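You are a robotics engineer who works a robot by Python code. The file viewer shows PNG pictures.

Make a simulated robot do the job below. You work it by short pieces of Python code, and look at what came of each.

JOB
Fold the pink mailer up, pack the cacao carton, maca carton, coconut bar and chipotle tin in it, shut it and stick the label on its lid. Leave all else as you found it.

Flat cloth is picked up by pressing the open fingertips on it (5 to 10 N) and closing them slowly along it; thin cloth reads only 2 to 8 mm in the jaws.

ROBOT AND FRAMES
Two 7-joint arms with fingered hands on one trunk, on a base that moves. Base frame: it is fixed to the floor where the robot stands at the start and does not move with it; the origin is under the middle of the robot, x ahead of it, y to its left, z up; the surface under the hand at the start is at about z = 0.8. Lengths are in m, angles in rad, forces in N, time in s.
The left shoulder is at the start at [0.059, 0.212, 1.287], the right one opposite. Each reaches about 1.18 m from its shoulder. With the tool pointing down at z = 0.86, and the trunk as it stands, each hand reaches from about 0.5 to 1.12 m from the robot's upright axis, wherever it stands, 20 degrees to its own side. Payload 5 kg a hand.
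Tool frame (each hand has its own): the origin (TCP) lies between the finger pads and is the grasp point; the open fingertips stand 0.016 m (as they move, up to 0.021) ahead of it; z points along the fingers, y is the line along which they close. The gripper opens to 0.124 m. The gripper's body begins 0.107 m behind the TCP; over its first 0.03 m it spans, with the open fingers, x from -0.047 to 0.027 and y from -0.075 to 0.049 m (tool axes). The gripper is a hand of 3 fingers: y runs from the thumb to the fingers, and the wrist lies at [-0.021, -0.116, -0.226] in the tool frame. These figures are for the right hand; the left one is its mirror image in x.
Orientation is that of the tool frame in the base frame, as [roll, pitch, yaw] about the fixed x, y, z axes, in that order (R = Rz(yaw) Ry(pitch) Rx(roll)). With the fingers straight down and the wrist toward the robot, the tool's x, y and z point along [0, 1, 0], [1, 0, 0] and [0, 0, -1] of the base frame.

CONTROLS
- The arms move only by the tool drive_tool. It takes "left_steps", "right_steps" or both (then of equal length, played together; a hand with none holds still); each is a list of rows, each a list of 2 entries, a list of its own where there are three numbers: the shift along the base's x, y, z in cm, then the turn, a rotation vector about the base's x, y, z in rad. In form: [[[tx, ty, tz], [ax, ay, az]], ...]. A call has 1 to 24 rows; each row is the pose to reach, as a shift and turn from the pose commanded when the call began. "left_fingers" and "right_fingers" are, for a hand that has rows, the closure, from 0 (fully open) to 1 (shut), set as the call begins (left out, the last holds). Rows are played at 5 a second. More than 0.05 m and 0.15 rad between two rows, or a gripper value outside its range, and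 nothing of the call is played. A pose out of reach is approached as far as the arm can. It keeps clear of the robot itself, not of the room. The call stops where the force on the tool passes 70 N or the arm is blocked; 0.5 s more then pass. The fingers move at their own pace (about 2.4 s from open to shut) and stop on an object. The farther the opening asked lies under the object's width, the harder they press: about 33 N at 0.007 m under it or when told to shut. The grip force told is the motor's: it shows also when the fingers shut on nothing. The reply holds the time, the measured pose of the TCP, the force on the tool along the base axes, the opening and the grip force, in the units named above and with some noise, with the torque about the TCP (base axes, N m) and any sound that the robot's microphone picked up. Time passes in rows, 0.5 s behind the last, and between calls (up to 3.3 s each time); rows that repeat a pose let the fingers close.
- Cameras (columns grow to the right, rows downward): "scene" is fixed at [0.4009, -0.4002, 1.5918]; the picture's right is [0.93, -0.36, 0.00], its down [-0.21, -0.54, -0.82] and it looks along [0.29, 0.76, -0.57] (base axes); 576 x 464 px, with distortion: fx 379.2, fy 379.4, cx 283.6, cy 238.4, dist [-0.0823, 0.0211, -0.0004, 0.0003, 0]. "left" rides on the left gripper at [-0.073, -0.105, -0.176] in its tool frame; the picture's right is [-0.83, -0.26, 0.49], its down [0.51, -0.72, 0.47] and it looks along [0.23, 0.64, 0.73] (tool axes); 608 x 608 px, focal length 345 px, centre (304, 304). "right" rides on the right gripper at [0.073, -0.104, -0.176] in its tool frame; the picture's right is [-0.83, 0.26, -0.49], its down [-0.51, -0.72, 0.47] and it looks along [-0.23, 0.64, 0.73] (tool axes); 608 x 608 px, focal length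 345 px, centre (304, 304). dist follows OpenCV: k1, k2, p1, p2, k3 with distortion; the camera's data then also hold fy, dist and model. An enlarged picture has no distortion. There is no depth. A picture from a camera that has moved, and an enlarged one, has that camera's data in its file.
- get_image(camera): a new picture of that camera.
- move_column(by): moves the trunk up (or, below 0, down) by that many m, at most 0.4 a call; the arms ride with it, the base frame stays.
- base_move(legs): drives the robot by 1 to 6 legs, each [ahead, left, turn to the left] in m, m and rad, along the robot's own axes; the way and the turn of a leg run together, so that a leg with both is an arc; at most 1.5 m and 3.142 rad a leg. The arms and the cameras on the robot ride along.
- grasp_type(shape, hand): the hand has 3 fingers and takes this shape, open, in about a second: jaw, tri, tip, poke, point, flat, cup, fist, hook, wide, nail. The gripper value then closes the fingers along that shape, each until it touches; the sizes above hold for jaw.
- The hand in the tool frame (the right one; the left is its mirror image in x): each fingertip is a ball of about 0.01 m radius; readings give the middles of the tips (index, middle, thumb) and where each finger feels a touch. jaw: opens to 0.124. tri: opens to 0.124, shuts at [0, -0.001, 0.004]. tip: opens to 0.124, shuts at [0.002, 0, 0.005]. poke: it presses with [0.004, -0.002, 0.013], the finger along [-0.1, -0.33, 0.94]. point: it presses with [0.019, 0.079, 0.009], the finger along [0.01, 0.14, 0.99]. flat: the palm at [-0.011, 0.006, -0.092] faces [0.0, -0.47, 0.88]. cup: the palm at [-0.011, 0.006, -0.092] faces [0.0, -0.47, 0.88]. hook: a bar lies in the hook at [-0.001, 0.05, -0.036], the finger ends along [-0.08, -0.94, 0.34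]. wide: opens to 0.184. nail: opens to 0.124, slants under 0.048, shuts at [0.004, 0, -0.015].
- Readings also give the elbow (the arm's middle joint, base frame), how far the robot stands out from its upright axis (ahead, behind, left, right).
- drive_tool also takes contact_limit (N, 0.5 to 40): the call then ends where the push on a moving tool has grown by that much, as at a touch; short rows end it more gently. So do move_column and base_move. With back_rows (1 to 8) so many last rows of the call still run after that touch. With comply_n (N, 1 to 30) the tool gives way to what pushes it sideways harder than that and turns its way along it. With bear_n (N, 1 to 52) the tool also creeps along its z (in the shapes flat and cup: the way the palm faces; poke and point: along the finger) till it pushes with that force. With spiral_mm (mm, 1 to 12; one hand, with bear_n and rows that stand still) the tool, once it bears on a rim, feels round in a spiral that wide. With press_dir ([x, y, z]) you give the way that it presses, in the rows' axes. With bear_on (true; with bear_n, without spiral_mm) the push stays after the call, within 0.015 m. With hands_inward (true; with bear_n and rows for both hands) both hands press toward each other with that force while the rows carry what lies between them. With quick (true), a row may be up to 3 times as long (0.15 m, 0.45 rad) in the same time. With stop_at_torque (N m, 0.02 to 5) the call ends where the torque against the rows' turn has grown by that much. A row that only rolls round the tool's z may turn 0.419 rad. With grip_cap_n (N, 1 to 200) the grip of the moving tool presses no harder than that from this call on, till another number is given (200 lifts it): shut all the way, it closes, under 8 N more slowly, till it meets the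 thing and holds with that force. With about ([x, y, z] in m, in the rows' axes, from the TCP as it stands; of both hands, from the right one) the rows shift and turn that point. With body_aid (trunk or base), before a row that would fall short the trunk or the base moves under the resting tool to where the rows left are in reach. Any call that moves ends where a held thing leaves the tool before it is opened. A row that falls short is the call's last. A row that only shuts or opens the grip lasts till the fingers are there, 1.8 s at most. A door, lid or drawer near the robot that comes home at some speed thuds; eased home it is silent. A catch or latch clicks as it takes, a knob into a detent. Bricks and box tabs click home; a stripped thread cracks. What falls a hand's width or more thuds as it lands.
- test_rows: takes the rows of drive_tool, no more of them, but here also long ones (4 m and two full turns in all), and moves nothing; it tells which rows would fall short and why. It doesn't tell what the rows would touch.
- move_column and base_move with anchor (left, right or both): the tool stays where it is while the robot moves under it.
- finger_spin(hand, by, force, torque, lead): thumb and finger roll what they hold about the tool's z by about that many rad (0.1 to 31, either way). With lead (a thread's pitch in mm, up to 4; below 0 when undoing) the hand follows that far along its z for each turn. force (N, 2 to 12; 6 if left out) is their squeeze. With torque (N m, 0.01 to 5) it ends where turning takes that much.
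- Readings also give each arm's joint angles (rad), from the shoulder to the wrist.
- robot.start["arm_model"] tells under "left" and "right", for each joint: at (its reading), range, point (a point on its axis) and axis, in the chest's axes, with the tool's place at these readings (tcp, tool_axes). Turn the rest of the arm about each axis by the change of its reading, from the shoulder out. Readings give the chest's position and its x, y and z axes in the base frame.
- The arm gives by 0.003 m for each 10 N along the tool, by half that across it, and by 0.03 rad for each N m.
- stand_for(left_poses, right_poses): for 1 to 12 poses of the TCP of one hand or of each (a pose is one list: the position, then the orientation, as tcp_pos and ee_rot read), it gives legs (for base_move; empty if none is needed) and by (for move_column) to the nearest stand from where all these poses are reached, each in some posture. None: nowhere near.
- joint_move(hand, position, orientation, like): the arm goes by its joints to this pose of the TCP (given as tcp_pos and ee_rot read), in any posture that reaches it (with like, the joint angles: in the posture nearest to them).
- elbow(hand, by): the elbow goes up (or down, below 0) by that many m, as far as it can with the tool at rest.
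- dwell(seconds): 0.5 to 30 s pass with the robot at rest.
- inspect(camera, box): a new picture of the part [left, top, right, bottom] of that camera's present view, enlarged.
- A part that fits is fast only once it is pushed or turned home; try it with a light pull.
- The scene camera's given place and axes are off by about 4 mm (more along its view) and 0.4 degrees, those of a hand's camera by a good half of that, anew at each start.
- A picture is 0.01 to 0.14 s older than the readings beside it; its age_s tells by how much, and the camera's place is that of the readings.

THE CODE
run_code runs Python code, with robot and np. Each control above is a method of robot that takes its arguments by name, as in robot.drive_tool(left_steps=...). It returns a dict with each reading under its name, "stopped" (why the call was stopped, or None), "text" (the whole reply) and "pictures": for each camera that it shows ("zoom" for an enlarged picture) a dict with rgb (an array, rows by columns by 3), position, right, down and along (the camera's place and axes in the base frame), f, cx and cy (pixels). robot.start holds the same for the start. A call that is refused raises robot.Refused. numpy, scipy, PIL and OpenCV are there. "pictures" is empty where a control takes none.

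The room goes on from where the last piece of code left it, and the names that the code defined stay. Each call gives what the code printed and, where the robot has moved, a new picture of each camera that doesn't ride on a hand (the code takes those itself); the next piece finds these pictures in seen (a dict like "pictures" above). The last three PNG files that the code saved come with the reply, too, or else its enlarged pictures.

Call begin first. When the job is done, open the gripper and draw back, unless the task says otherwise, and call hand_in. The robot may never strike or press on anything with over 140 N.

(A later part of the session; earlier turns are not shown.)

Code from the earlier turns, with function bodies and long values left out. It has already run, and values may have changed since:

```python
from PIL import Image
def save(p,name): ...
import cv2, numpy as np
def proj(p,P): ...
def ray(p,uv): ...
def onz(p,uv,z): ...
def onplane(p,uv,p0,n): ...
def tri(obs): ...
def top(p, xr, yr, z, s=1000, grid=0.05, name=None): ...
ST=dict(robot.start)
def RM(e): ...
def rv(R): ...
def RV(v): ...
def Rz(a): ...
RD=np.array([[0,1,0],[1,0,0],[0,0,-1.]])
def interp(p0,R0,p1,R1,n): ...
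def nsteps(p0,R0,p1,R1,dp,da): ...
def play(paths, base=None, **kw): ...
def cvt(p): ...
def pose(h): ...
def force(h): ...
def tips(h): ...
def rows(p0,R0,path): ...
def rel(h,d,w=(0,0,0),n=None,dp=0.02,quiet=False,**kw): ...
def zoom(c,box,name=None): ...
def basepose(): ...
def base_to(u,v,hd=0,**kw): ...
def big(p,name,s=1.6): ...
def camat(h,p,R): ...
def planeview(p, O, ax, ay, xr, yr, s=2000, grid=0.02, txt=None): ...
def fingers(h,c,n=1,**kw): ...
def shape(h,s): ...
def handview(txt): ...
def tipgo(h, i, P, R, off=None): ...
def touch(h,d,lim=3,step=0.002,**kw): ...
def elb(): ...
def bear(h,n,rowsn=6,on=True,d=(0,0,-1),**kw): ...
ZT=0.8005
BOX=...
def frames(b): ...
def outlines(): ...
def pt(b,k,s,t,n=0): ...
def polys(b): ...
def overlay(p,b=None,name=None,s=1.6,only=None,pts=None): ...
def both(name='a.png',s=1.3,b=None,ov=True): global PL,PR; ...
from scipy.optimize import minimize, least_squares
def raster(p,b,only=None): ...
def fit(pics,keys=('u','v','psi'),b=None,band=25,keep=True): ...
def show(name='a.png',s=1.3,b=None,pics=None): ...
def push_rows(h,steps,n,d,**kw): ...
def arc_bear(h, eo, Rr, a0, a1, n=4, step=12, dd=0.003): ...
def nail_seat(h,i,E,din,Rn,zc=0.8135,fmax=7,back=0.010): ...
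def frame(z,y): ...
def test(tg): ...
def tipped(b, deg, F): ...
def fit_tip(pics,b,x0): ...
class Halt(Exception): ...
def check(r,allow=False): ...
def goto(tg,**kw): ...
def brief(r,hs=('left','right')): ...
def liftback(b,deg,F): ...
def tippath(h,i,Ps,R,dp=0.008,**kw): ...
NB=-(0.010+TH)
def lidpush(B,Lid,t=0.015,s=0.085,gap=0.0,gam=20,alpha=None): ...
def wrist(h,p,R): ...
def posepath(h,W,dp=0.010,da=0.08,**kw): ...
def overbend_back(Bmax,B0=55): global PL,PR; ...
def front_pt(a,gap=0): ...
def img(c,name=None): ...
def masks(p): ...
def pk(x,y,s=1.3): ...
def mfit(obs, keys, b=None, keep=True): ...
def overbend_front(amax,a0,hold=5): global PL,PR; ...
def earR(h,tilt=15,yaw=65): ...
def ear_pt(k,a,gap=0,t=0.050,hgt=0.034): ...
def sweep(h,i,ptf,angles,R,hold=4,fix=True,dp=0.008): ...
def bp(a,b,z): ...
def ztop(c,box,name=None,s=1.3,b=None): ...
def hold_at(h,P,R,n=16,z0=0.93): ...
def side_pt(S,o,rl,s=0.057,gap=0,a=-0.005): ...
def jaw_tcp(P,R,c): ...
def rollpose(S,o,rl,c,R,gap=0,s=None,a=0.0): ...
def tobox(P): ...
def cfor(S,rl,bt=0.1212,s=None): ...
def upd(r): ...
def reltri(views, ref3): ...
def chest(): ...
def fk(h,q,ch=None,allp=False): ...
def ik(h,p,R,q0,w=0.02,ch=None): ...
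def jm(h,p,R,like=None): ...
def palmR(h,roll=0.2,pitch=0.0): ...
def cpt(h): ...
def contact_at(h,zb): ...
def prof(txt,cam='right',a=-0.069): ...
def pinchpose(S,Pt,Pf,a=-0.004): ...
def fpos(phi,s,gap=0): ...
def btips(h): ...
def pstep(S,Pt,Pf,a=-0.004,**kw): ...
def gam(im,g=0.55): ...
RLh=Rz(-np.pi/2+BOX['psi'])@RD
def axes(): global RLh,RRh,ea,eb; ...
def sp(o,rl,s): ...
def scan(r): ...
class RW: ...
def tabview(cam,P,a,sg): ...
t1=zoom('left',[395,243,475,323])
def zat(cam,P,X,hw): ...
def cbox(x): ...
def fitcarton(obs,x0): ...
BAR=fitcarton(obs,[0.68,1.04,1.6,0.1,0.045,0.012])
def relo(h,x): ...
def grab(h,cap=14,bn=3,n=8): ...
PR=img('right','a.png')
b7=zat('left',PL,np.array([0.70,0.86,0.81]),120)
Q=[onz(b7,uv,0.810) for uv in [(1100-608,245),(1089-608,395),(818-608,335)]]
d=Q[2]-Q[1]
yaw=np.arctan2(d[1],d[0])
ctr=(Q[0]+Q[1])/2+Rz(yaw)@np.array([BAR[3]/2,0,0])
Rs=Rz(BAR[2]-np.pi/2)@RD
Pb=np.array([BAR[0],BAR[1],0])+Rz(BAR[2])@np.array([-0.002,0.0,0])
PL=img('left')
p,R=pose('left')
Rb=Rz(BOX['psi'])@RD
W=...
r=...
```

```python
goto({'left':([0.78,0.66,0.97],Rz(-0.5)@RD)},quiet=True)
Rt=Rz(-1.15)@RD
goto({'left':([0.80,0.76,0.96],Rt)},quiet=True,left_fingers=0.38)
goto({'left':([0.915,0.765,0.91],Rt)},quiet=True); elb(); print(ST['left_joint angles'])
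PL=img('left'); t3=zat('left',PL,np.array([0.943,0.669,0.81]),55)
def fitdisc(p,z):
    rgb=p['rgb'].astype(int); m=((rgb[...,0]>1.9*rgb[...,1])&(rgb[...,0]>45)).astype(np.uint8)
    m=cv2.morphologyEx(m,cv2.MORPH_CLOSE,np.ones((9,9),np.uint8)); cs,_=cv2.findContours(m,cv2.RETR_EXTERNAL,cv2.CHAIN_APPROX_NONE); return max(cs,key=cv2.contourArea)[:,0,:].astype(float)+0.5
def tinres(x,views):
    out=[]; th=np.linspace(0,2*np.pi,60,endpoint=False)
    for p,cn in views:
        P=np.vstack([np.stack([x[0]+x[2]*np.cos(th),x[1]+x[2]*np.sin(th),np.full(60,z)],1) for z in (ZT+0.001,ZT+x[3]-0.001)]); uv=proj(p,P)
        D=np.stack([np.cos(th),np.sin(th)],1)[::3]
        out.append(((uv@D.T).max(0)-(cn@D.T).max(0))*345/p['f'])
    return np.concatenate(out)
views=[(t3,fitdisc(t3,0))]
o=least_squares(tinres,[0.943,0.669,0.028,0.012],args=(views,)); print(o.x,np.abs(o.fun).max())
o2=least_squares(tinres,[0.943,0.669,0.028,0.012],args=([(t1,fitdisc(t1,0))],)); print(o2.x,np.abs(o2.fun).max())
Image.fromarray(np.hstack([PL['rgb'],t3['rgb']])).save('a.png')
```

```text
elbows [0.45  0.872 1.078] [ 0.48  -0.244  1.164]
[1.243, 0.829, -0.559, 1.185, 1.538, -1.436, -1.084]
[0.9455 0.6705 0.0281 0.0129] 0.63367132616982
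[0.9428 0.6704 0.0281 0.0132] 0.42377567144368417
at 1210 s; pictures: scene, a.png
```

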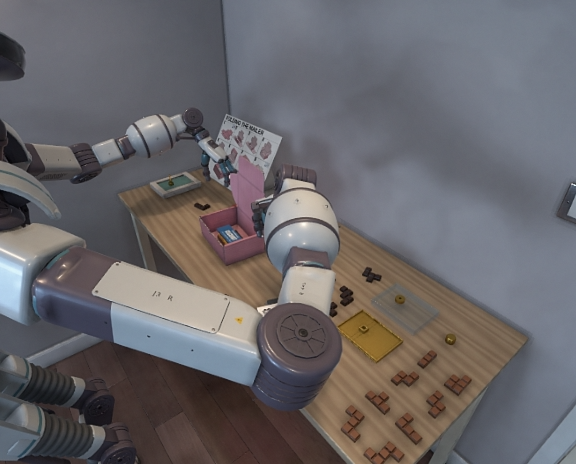

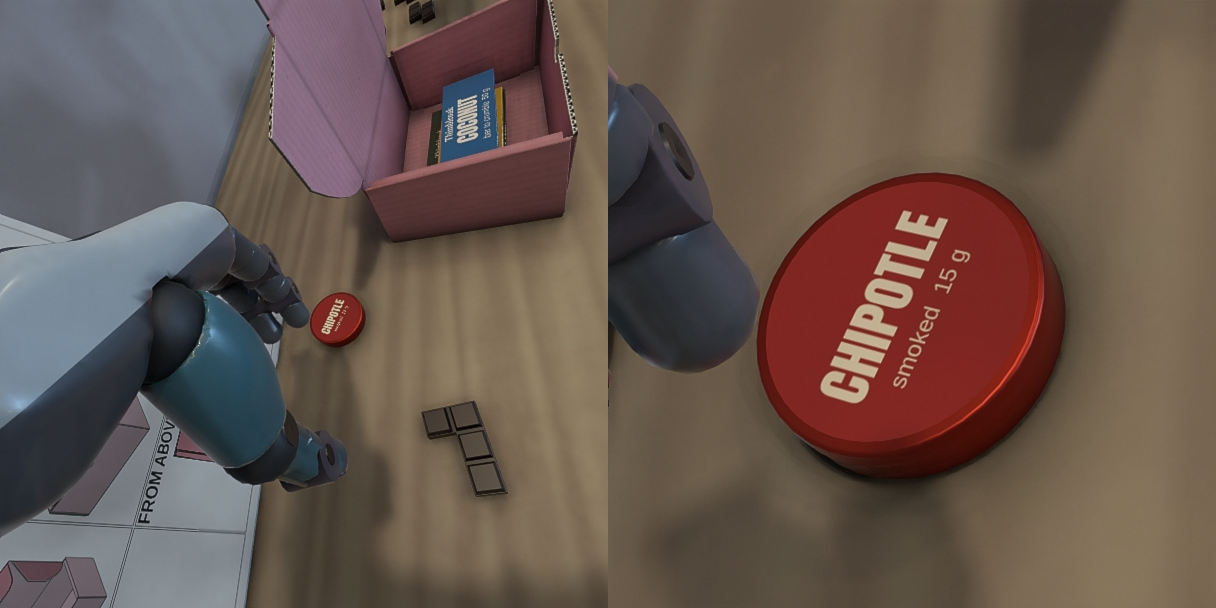

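```python
TIN=np.array([0.9445,0.6705,0]); Pt=TIN-Rt[:,0]*0.002
goto({'left':([0.935,0.71,0.87],Rt)},dp=0.012,quiet=True)
r=goto({'left':([Pt[0],Pt[1],0.85],Rt)},dp=0.006,contact_limit=3); print(tips('left')-TIN)
r=goto({'left':([Pt[0],Pt[1],0.829],Rt)},dp=0.004,contact_limit=3,quiet=True)
if not r['stopped']:
    r=grab('left',cap=9,bn=7,n=10); print(tips('left')-TIN)
    r=rel('left',[0,0,0.014],n=4)
    r=rel('left',[-0.01,0.05,0.005],n=6); print(r['left_fingertips'])
PL=img('left','a.png')
```

```text
t=1214.5
  left p [0.9434 0.669  0.8507] z [-0.  0. -1.] y [ 0.4  -0.91 -0.  ] F [-0.7 -0.1  0.5] w 0.0756 gf 0.0
[[ 0.0105 -0.0486  0.8459]
 [ 0.0331 -0.0384  0.8453]
 [-0.0211  0.0437  0.847 ]]
down True [np.float64(0.012), np.float64(0.0115), np.float64(0.0122)] [-0.9  0.8  1.2]
t=1221.9
  left p [0.9437 0.6683 0.8172] z [ 0.01 -0.   -1.  ] y [ 0.41 -0.91  0.  ] F [-0.1  0.8  6.2] w 0.0470 gf 9.7
  + left_mean force: [-0.11, 0.65, 6.82]
  + left_touch: [[-0.0087, 0.0274, 0.0102], [0.0138, 0.0229, 0.0058], [-0.0019, -0.0347, 0.0065]]
[np.float64(0.0111), np.float64(0.0121), np.float64(0.013)]
[[ 0.0039 -0.0341  0.8116]
 [ 0.0261 -0.0241  0.8126]
 [-0.0159  0.033   0.8135]]
t=1223.1
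  left p [0.943  0.6688 0.8275] z [ 0.01 -0.   -1.  ] y [ 0.41 -0.91  0.01] F [-0.4  0.  -0.6] w 0.0469 gf 8.9
  + left_touch: [[-0.0054, 0.0239, 0.0059], [0.0136, 0.0237, 0.0068], [-0.0002, -0.0299, 0.0055]]
t=1224.8
  left p [0.9331 0.7176 0.8302] z [ 0.01 -0.01 -1.  ] y [ 0.41 -0.91  0.01] F [ 1.  -0.1 -0.1] w 0.0460 gf 9.2
  + left_touch: [[-0.006, 0.0244, 0.0049], [0.0124, 0.0244, 0.0055], [0.0007, -0.0303, 0.0052]]
[[-0.0089, 0.0309, 0.0057], [0.0154, 0.0306, 0.0057], [0.0003, -0.0385, 0.0037]]
at 1225 s; pictures: scene, a.png
```

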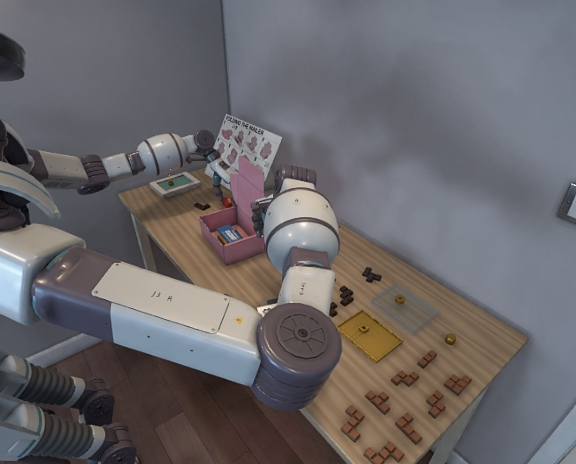

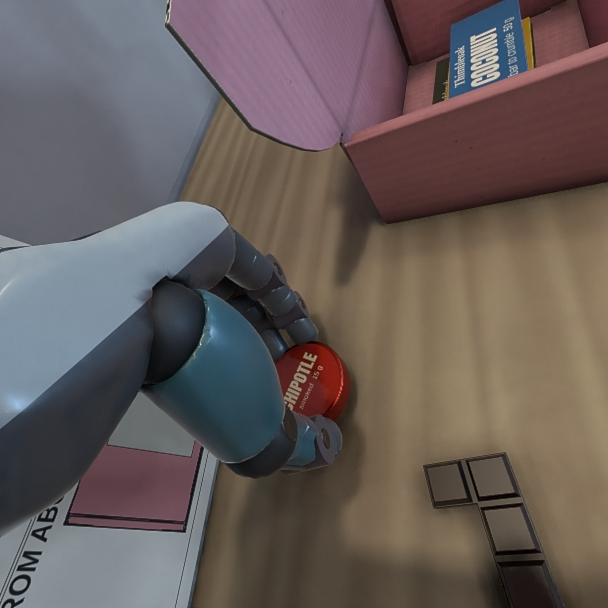

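```python
r=posepath('left',[([0.915,0.725,0.845],Rt),([0.80,0.715,0.85],Rz(-1.65)@RD)],dp=0.012); print(r['left_fingertips'])
both('a.png',ov=False); fit([PL,PR],('u','v','psi')); axes(); show('a.png')
W=[(bp(0.0,0.22,0.11),RLh),(bp(-0.002,0.10,0.11),RLh),(bp(-0.004,-0.006,0.108),RLh),(bp(-0.004,-0.006,0.068),RLh)]
r=posepath('left',W,dp=0.012)
r=touch('left',[0,0,-0.022],lim=2.5); print(btips('left'))
if abs(tobox(pose('left')[0])[2]-0.053)<0.006:
    r=fingers('left',0.45,n=4); print(r['left_grip_width'],r.get('left_touch'),btips('left'))
    goto({'left':(bp(-0.004,-0.006,0.08),RLh)},dp=0.006,quiet=True)
    goto({'left':(bp(-0.015,0.03,0.15),RLh)},dp=0.015,quiet=True)
    goto({'left':(bp(-0.02,0.16,0.17),RLh)},dp=0.02)
both('z.png',ov=False)
```

```text
t=1227.8
  left p [0.8007 0.7165 0.8507] z [-0.01  0.   -1.  ] y [-0.08 -1.   -0.  ] F [-0.2  1.   0. ] w 0.0458 gf 9.0
  + left_touch: [[-0.006, 0.0236, 0.0055], [0.0135, 0.0234, 0.0059], [0.0005, -0.0294, 0.0051]]
[[-0.0089, 0.0309, 0.0057], [0.0154, 0.0306, 0.0057], [0.0006, -0.0384, 0.0038]]
fit {'u': 0.8021, 'v': 0.4826, 'psi': -0.115}
t=1234.6
  left p [0.7964 0.4767 0.8693] z [ 0.   -0.01 -1.  ] y [-0.12 -0.99  0.01] F [-0.   0.3 -1.4] w 0.0471 gf 9.4
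  + left_touch: [[-0.0053, 0.0239, 0.006], [0.0127, 0.0229, 0.0061], [0.0001, -0.0309, 0.0051]]
t=1236.9 STOPPED: stopped in row 9 (left hand): the force on the tool changed by as much as w
  left p [0.7963 0.4764 0.8544] z [ 0.01 -0.01 -1.  ] y [-0.12 -0.99  0.  ] F [-0.6 -0.1  0.1] w 0.0475 gf 8.8
  + left_touch: [[-0.0053, 0.0233, 0.0071], [0.0134, 0.023, 0.0063], [0.0004, -0.0306, 0.0049]]
[[-0.0137, -0.0367, 0.0479], [0.0103, -0.0375, 0.0469], [-0.0055, 0.0323, 0.0486]]
0.0679 None [[-0.0133, -0.0494, 0.047], [0.0112, -0.0508, 0.048], [-0.005, 0.0384, 0.0477]]
t=1243.8
  left p [0.8014 0.6449 0.9702] z [-0.01  0.   -1.  ] y [-0.12 -0.99 -0.  ] F [ 0.4 -0.5 -0.7] w 0.0679 gf 0.0
at 1244 s; pictures: scene, a.png, z.png
```

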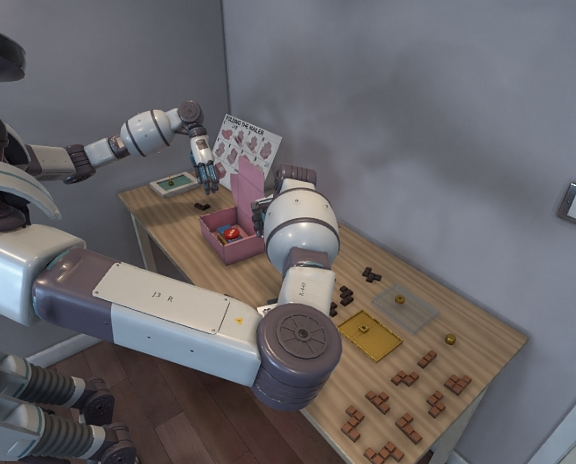

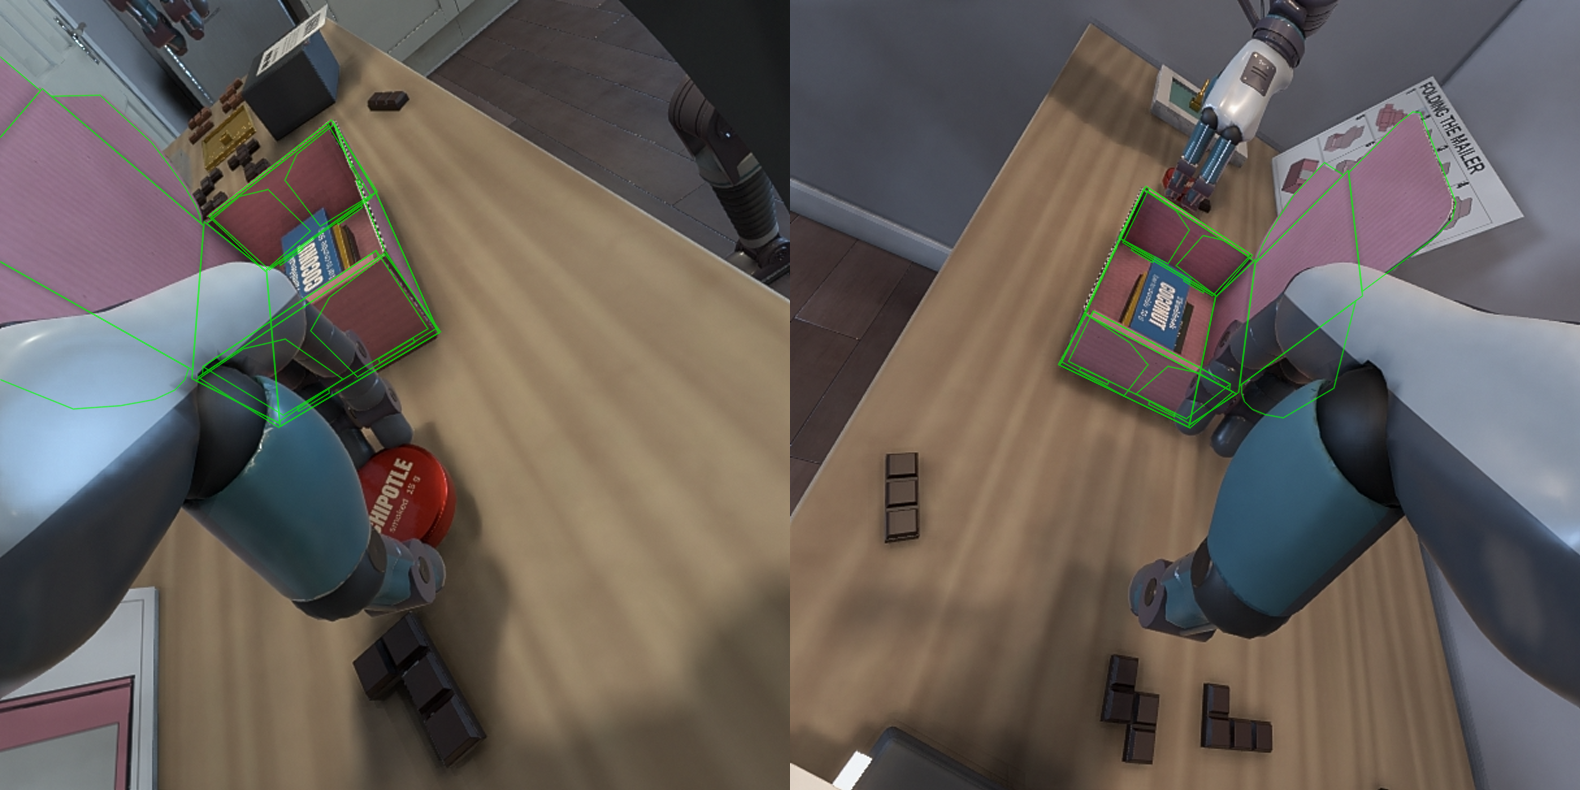

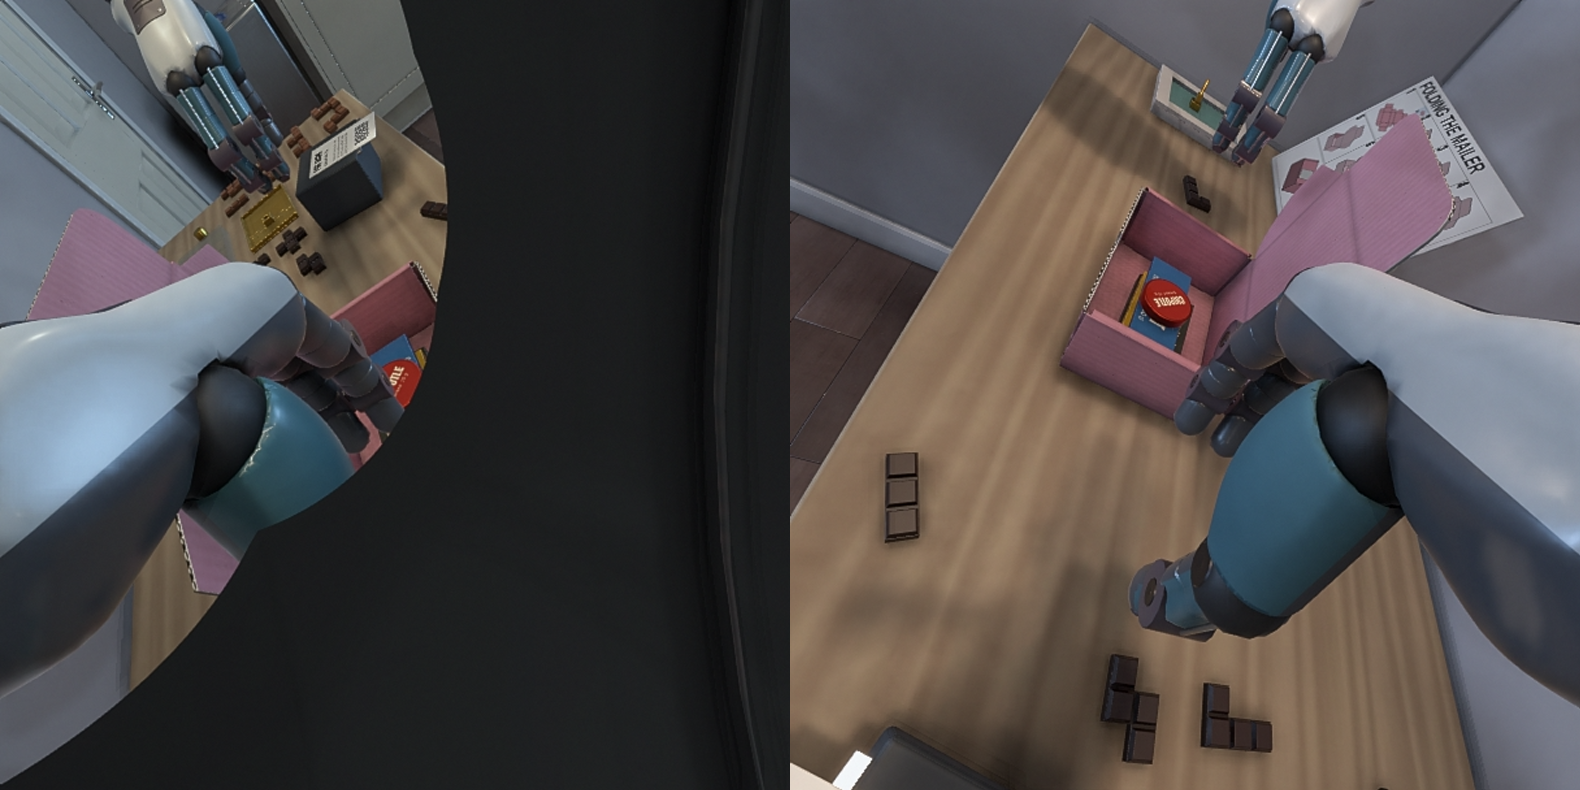

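```python
goto({'left':([0.76,0.74,1.02],Rz(-1.05)@RV([0,-0.35,0])@RD),'right':([0.74,0.24,1.02],Rz(0.9)@RV([0,-0.35,0])@RD)},quiet=True); print(ST['left_joint angles'],ST['right_joint angles']); elb()
both('a.png',ov=False); fit([PL,PR],('u','v','psi')); axes(); show('a.png')
```

```text
[0.646, 1.194, -0.113, 1.763, 1.998, -1.107, -0.939] [1.361, 1.058, -1.079, 2.234, 1.063, -0.721, 0.284]
elbows [0.252 0.975 1.115] [ 0.408 -0.292  1.142]
fit {'u': 0.8017, 'v': 0.4832, 'psi': -0.1107}
at 1246 s; pictures: scene, a.png
```

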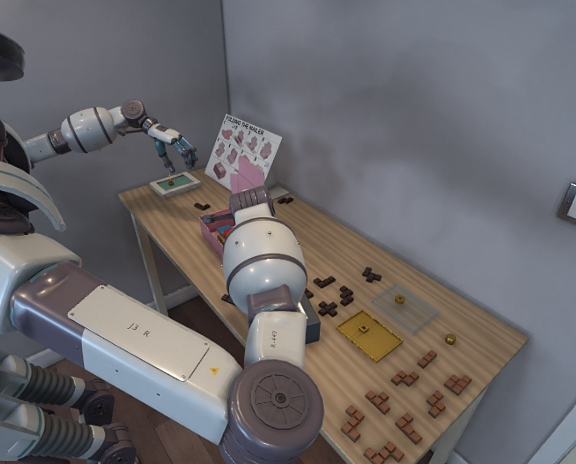

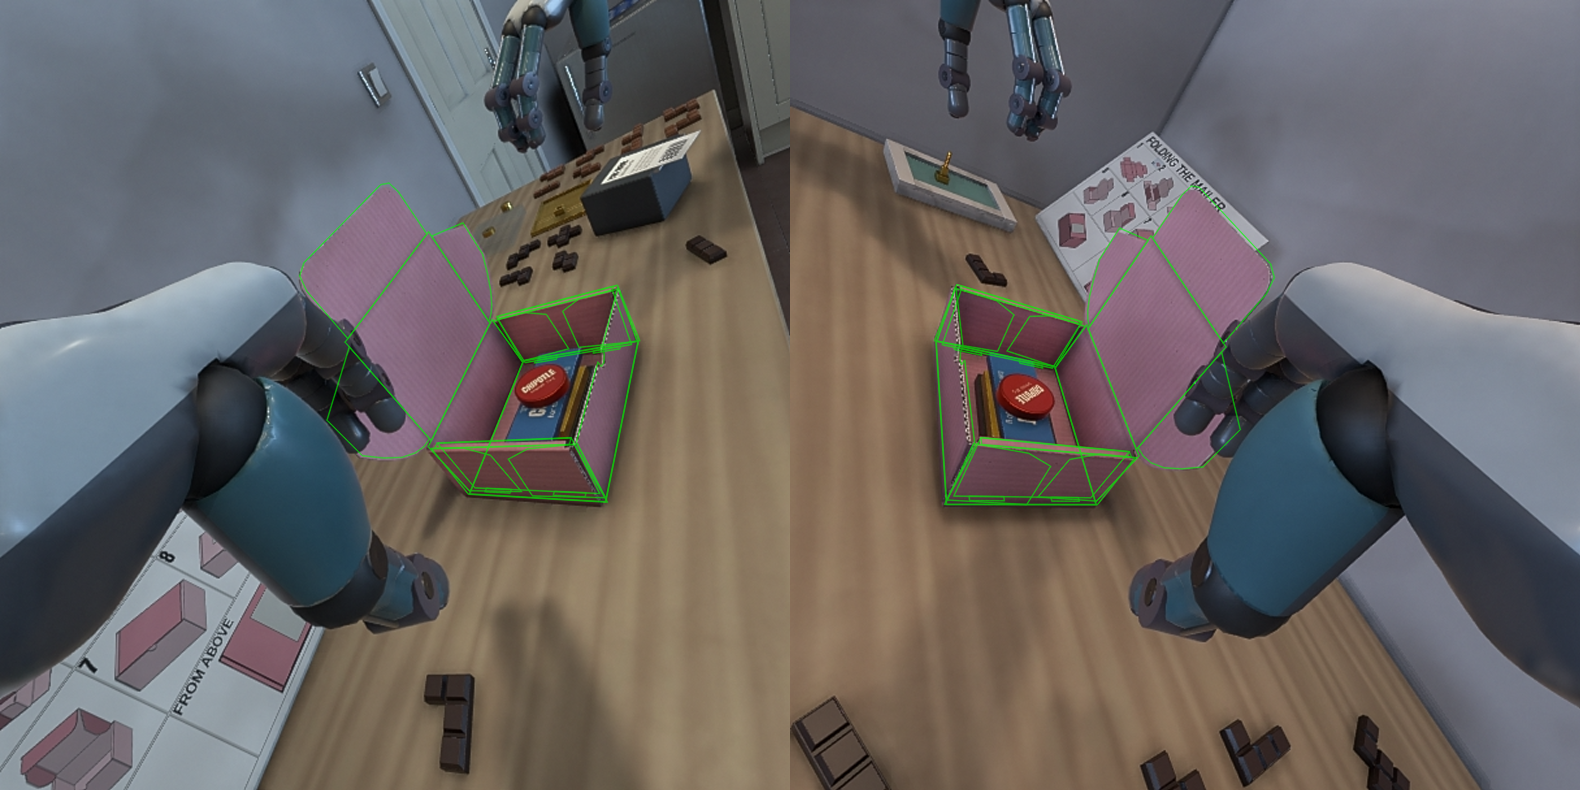

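```python
def flap_pose(S,th,s=0.060,t=0.088,gap=0.0,c=0.6,tilt=0.55):
    sg=1 if S=='L' else -1
    P=pt(dict(BOX,**{'D'+S:th}),'D'+S,s,t,NB-gap)
    yaw=-sg*np.radians(np.interp(th,[0,100,125],[78,78,55]))
    R=Rz(BOX['psi']+yaw)@RV([0,-tilt,0])@RD
    off=np.array([-0.009*sg,0.0715-0.0615*c,0.005])
    return P-R@off,R
Rk=Rz(BOX['psi'])@RV([0,-0.15,0])@RD
Pk=pt(BOX,'Tk',0.013,-0.02,0); print(tobox(Pk))
WL=[flap_pose('L',0,s=0.12,gap=0.006),flap_pose('L',0,gap=0.006)]+[flap_pose('L',th) for th in (20,45,70,90,112)]
test({'right':[(Pk+[-0.03,-0.1,0.11],Rk),(Pk+[0,0,0.11],Rk),(Pk,Rk)]})
test({'left':WL})
q=ST['left_joint angles']
for p,R in WL:
    q,e=ik('left',p,R,q); print(tobox(p).round(3),q.round(2),round(e,3),fk('left',q,allp=True)[2][3].round(3))
q=ST['right_joint angles']
for p in (Pk+[0,0,0.11],Pk):
    q,e=ik('right',p,Rk,q); print(q.round(2),round(e,3),fk('right',q,allp=True)[2][3].round(3))
```

```text
[ 0.0882 -0.02    0.2294]
every row is in reach
right fingertips at the last pose, as now bent (base frame): [[0.756, 0.71, 1.033], [0.76, 0.685, 1.033], [0.671, 0.685, 1.021]]
every row is in reach
left fingertips at the last pose, as now bent (base frame): [[0.638, 0.779, 0.976], [0.659, 0.792, 0.977], [0.603, 0.846, 0.931]]
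[0.104 0.25  0.151] [ 1.33  0.66 -0.39  0.78  1.91 -1.72 -1.54] 0.002 [0.507 0.813 1.076]
[0.104 0.19  0.151] [ 1.25  0.65 -0.38  0.97  1.92 -1.63 -1.43] 0.0 [0.49  0.809 1.046]
[0.077 0.191 0.152] [ 1.17  0.69 -0.35  1.09  1.95 -1.61 -1.39] 0.0 [0.463 0.827 1.033]
[0.052 0.181 0.154] [ 1.1   0.73 -0.32  1.2   1.97 -1.58 -1.35] 0.0 [0.437 0.84  1.022]
[0.034 0.162 0.155] [ 1.04  0.75 -0.31  1.31  1.98 -1.53 -1.31] 0.0 [0.417 0.847 1.012]
[0.027 0.142 0.155] [ 1.01  0.75 -0.3   1.37  1.98 -1.5  -1.28] 0.0 [0.409 0.847 1.005]
[0.02  0.118 0.155] [ 0.87  0.78 -0.24  1.57  1.9  -1.27 -1.12] 0.0 [0.365 0.86  0.987]
[ 1.78  0.21 -1.19  1.72  0.59 -1.81  1.3 ] 0.001 [0.65 0.04 1.2 ]
[ 1.66  0.24 -1.29  1.72  0.48 -1.7   1.36] 0.0 [0.635 0.028 1.142]
at 1246 s; pictures: scene
```

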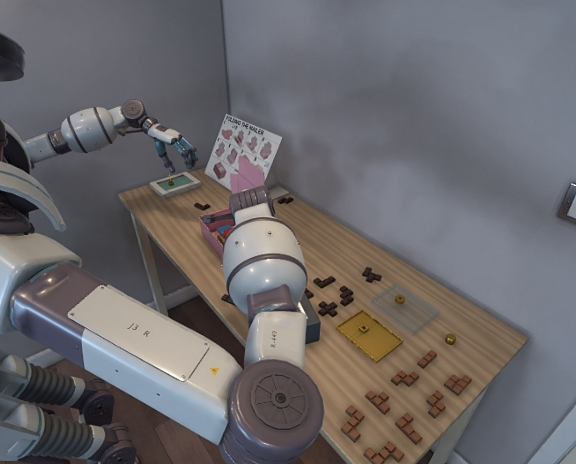

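```python
Rk=Rz(BOX['psi'])@RV([0,-0.10,0])@RD
goto({'right':([0.78,0.30,1.15],Rz(0.3)@RV([0,-0.25,0])@RD)},right_fingers=0.68,quiet=True)
goto({'right':(pt(BOX,'Tk',0.11,-0.02,0),Rk)},quiet=True); print(ST['right_joint angles'])
r=goto({'right':(Pk,Rk)},dp=0.008,contact_limit=3); print(btips('right'))
if not r['stopped']:
    r=fingers('right',1.0,n=6,grip_cap_n=12); brief(r,('right',)); print(btips('right'))
    p,R=WL[0]; goto({'left':(p+[-0.05,0.01,0.02],R)},left_fingers=0.6,grip_cap_n=40,quiet=True); goto({'left':WL[0]},quiet=True)
    r=goto({'left':WL[1]},dp=0.008,contact_limit=3); print(btips('left')); elb()
both('a.png')
```

```text
[1.763, 0.204, -1.185, 1.674, 0.62, -1.791, 1.283]
t=1254.4
  right p [0.8858 0.4544 1.0298] z [ 0.1  -0.01 -1.  ] y [ 0.99 -0.11  0.1 ] F [0.4 0.1 0. ] w 0.0389 gf 0.1
[[0.1168, -0.0111, 0.2273], [0.1167, -0.0357, 0.2256], [0.0571, -0.0191, 0.2208]]
t=1257.4
  right p [0.8858 0.4544 1.0297] z [ 0.1  -0.01 -1.  ] y [ 0.99 -0.11  0.1 ] F [ 0.5  0.  -0.5] w 0.0001 gf 12.4
  + right_mean force: [-0.03, -0.06, 0.15]
  + right_touch: [[0.0093, 0.0013, 0.0029], [-0.0145, 0.0021, 0.0036], [-0.0001, -0.0014, 0.005]]
[[0.0948, -0.0099, 0.2246], [0.0957, -0.0346, 0.2233], [0.0779, -0.0193, 0.2235]]
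t=1263.7
  left p [0.9257 0.6594 0.9544] z [ 0.05 -0.51 -0.86] y [ 0.08 -0.85  0.52] F [0.8 0.2 0.9] w 0.0494 gf 0.0
[[0.1022, 0.1562, 0.1659], [0.1263, 0.1606, 0.1661], [0.0978, 0.2165, 0.1303]]
elbows [0.487 0.816 1.05 ] [0.642 0.026 1.162]
at 1264 s; pictures: scene, a.png
```

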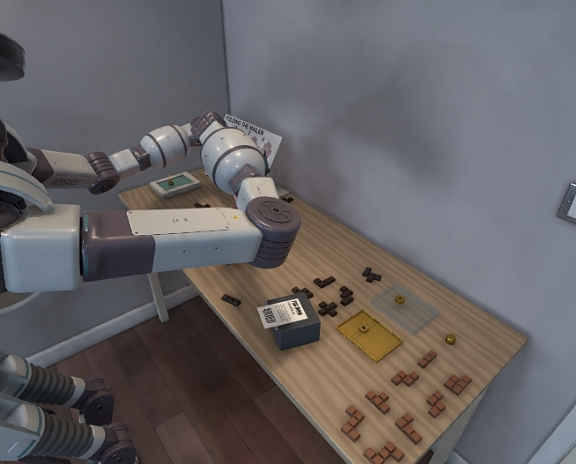

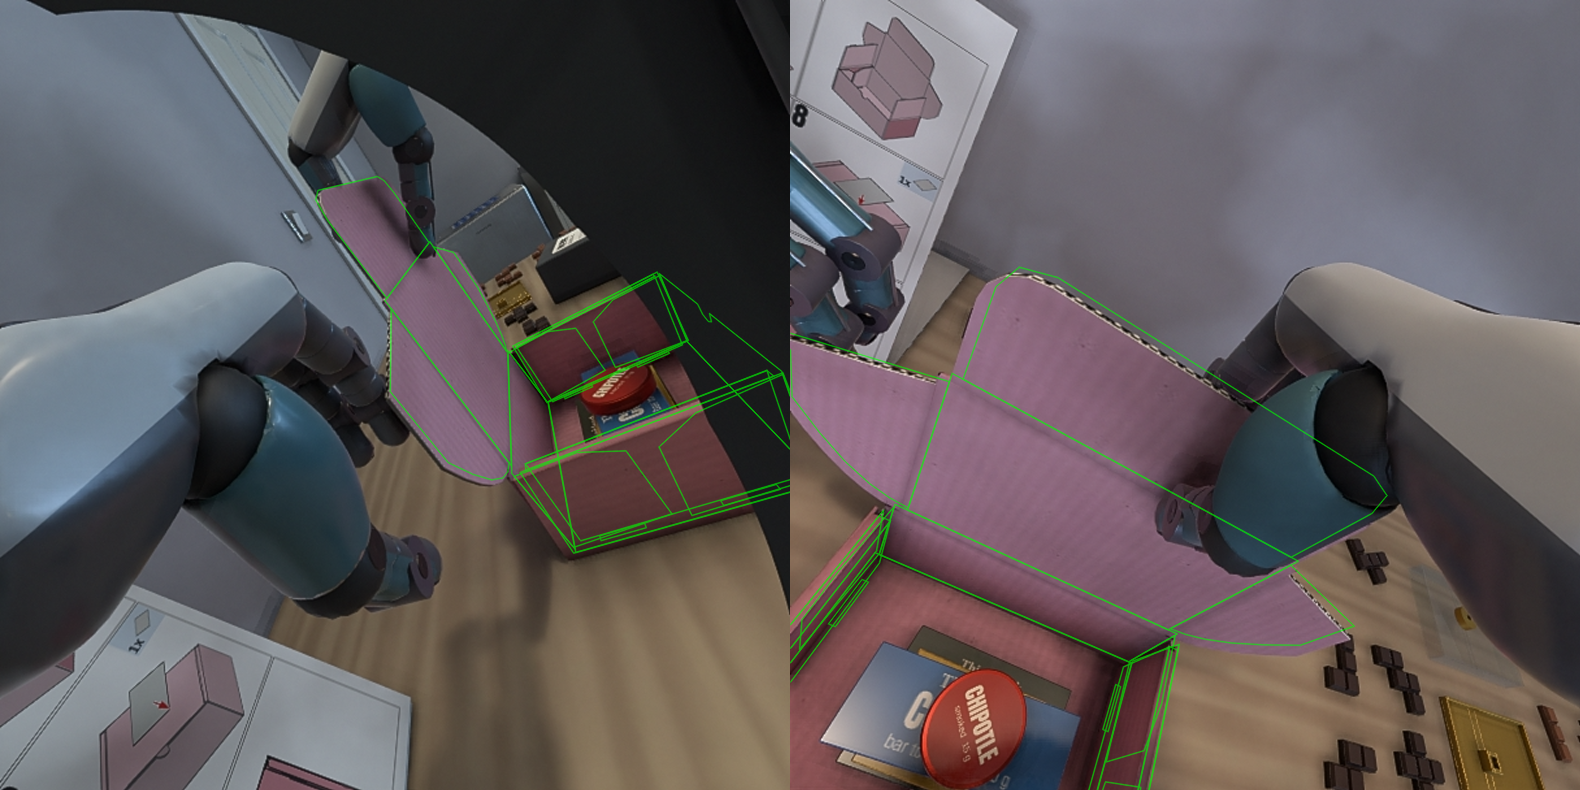

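```python
fit([PL,PR],('u','v','psi')); axes()
for grp in ((0,12,24,36,48),(60,72,84,94),(102,110)):
    r=posepath('left',[flap_pose('L',th) for th in grp],dp=0.004,contact_limit=6); print(btips('left')[:2],force('right').round(1))
    if r['stopped']: break
both('a.png',ov=False); BOX['DL']=110; show('a.png')
```

```text
fit {'u': 0.798, 'v': 0.4895, 'psi': -0.1272}
t=1268.0
  left p [0.8706 0.6622 0.9565] z [ 0.04 -0.52 -0.85] y [ 0.07 -0.85  0.52] F [ 0.7  1.  -0.7] w 0.0492 gf 0.0
  + left_touch: [[-0.0199, 0.0467, -0.014], None, None]
[[0.0486, 0.1481, 0.1683], [0.0727, 0.1526, 0.1684]] [-1.5 -1.3 -0.1]
t=1271.4
  left p [0.8399 0.6232 0.9555] z [ 0.04 -0.52 -0.85] y [ 0.07 -0.85  0.53] F [ 1.3  2.  -0.7] w 0.0494 gf 0.1
  + left_touch: [[-0.0193, 0.0492, -0.0103], None, None]
[[0.0227, 0.1054, 0.1669], [0.0471, 0.11, 0.1674]] [-2.3 -2.5 -0.4]
t=1273.1
  left p [0.8346 0.6064 0.9598] z [ 0.12 -0.5  -0.86] y [ 0.2  -0.83  0.52] F [ 2.8  3.6 -1.2] w 0.0500 gf 0.2
  + left_touch: [[-0.02, 0.0519, -0.0221], None, None]
[[0.0257, 0.0876, 0.171], [0.048, 0.0962, 0.1713]] [-2.8 -3.5 -0.2]
at 1273 s; pictures: scene, a.png
```

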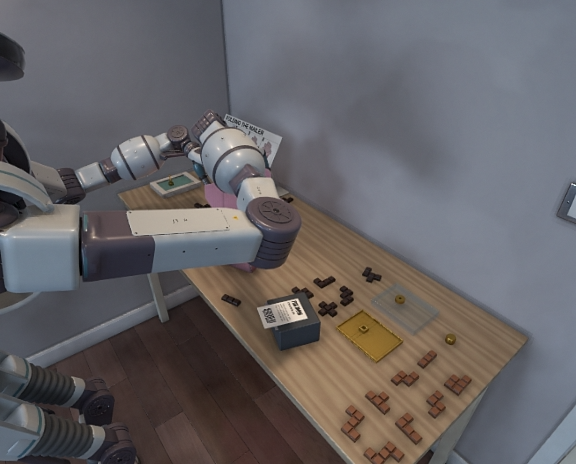

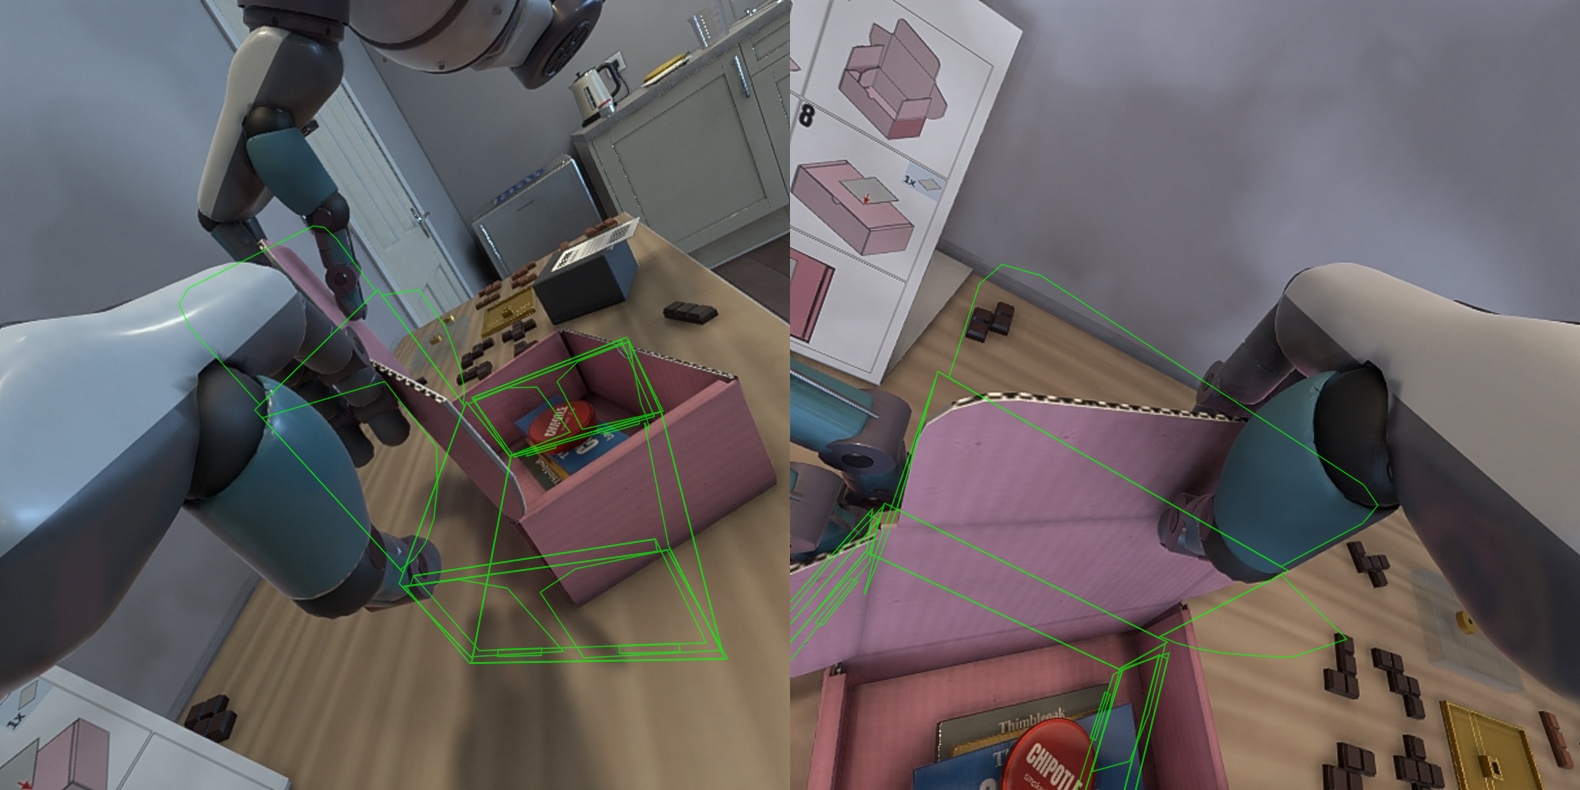

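```python
r=posepath('left',[flap_pose('L',th) for th in (90,60,30,0)]+[flap_pose('L',0,s=0.11,gap=0.006)],dp=0.008)
r=fingers('right',1.0,n=6,grip_cap_n=25); brief(r,('right',)); print(btips('right'))
goto({'left':([0.84,0.76,1.0],Rz(-1.05)@RV([0,-0.35,0])@RD)},quiet=True)
both('a.png',ov=False); BOX['DL']=5; fit([PL,PR],('u','v','psi'),band=60); fit([PL,PR],('u','v','psi','DL')); axes(); show('a.png')
```

```text
t=1278.5
  left p [0.9316 0.7128 0.9514] z [ 0.05 -0.52 -0.85] y [ 0.07 -0.85  0.53] F [ 0.8 -0.4 -0.9] w 0.0490 gf 0.1
t=1279.8
  right p [0.8863 0.4546 1.03  ] z [ 0.1  -0.01 -0.99] y [ 0.99 -0.11  0.1 ] F [-0.7  0.  -0.2] w 0.0006 gf 24.9
  + right_mean force: [-0.2, -0.37, 0.12]
  + right_touch: [[0.0089, -0.0017, 0.0016], [-0.0158, 0.0009, 0.0042], [0.0023, -0.0049, 0.0047]]
[[0.0967, -0.013, 0.2256], [0.101, -0.0381, 0.224], [0.08, -0.022, 0.2228]]
fit {'u': 0.789, 'v': 0.4739, 'psi': 0.034}
fit {'u': 0.7891, 'v': 0.4739, 'psi': 0.0332, 'DL': 5.5666}
at 1281 s; pictures: scene, a.png
```

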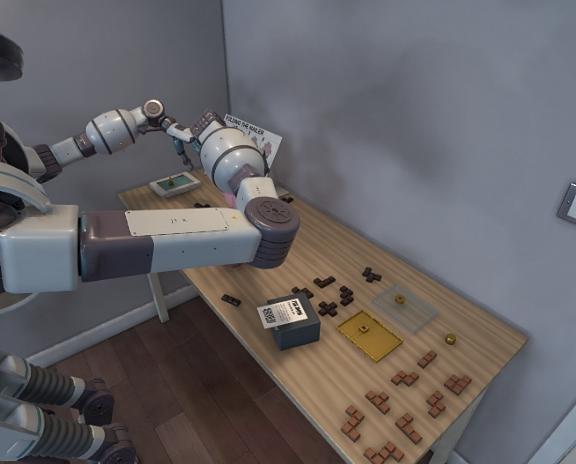

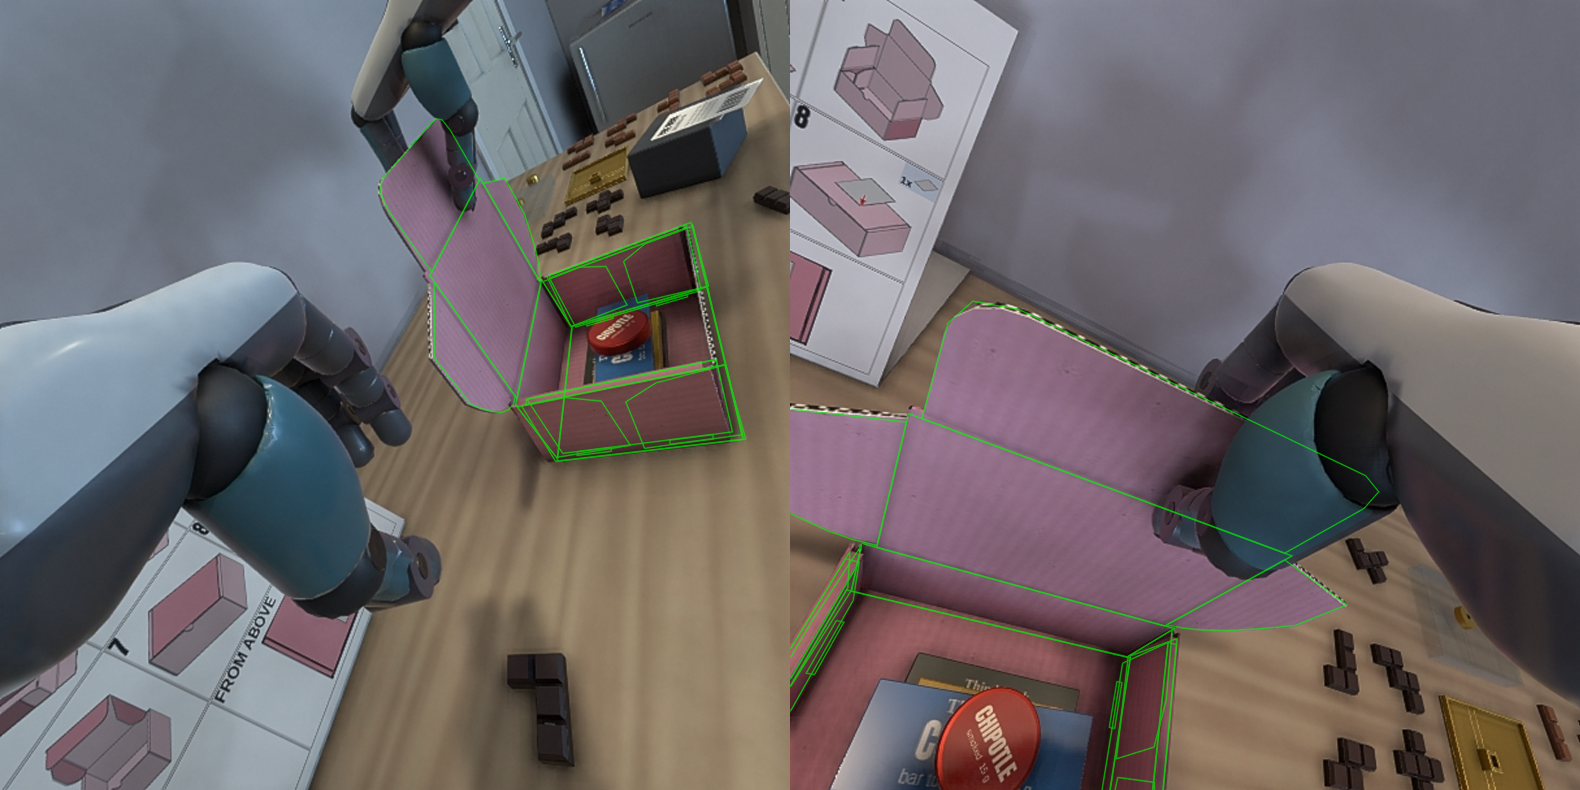

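```python
print(btips('right'))
BOX['Lid']=-1.0
def tuck_pose(th,s=0.060,lid=None):
    b=dict(BOX,Tk=th); 
    if lid is not None: b['Lid']=lid
    pitch=np.interp(th,[0,30,100],[0.08,0.50,1.35]); R=Rz(BOX['psi'])@RV([0,-pitch,0])@RD
    return pt(b,'Tk',s,0.002,0)-R@np.array([0,0,0.005]),R
WT=[tuck_pose(th) for th in (0,15,30,50,75,100)]
test({'right':WT})
q=ST['right_joint angles']
for p,R in WT:
    q,e=ik('right',p,R,q); print(tobox(p).round(3),q.round(2),round(e,3),fk('right',q,allp=True)[2][[3,5]].round(3).tolist())
r=fingers('right',0.76,n=3)
r=goto({'right':WT[0]},dp=0.006,contact_limit=3)
r=fingers('right',1.0,n=6,grip_cap_n=6); brief(r,('right',)); print(btips('right'))
both('a.png',ov=False); fit([PL,PR],('u','v','psi')); axes(); show('a.png')
```

```text
[[0.1013, -0.0138, 0.2269], [0.1016, -0.0393, 0.2253], [0.0833, -0.0201, 0.224]]
every row is in reach
right fingertips at the last pose, as now bent (base frame): [[0.646, 0.706, 1.018], [0.657, 0.684, 1.022], [0.646, 0.697, 1.002]]
[0.102 0.002 0.28 ] [ 1.76  0.22 -1.27  1.66  0.67 -1.63  1.24] 0.0 [[0.647, 0.038, 1.191], [0.758, 0.454, 1.298]]
[0.085 0.002 0.28 ] [ 1.74  0.26 -1.35  1.82  0.45 -1.63  1.35] 0.0 [[0.641, 0.021, 1.18], [0.699, 0.452, 1.265]]
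[0.069 0.002 0.275] [ 1.72  0.28 -1.44  1.93  0.21 -1.64  1.45] 0.0 [[0.636, 0.01, 1.167], [0.649, 0.45, 1.22]]
[0.05  0.002 0.263] [ 1.69  0.29 -1.58  2.   -0.11 -1.68  1.56] 0.0 [[0.63, 0.006, 1.149], [0.602, 0.448, 1.153]]
[0.035 0.002 0.24 ] [ 1.65  0.27 -1.77  1.98 -0.5  -1.75  1.68] 0.0 [[0.625, 0.013, 1.126], [0.572, 0.447, 1.055]]
[0.03  0.002 0.213] [ 1.62  0.22 -1.94  1.83 -0.85 -1.83  1.8 ] 0.0 [[0.62, 0.034, 1.104], [0.575, 0.447, 0.952]]
t=1285.7
  right p [0.8884 0.4788 1.0832] z [ 0.08 -0.   -1.  ] y [1.   0.03 0.08] F [ 0.9  0.1 -0.1] w 0.0293 gf 0.1
t=1288.3
  right p [0.8885 0.4788 1.083 ] z [ 0.08 -0.   -1.  ] y [1.   0.03 0.08] F [0.3 0.3 0.1] w 0.0001 gf 6.1
  + right_mean force: [-0.07, 0.21, 0.06]
  + right_touch: [[0.0079, -0.0008, 0.0045], [-0.0147, -0.0014, 0.0028], [0.0002, -0.0037, 0.0047]]
[[0.1063, 0.0096, 0.2768], [0.1074, -0.0133, 0.2779], [0.0871, 0.0018, 0.2757]]
fit {'u': 0.7864, 'v': 0.4735, 'psi': 0.0346}
at 1288 s; pictures: scene, a.png
```

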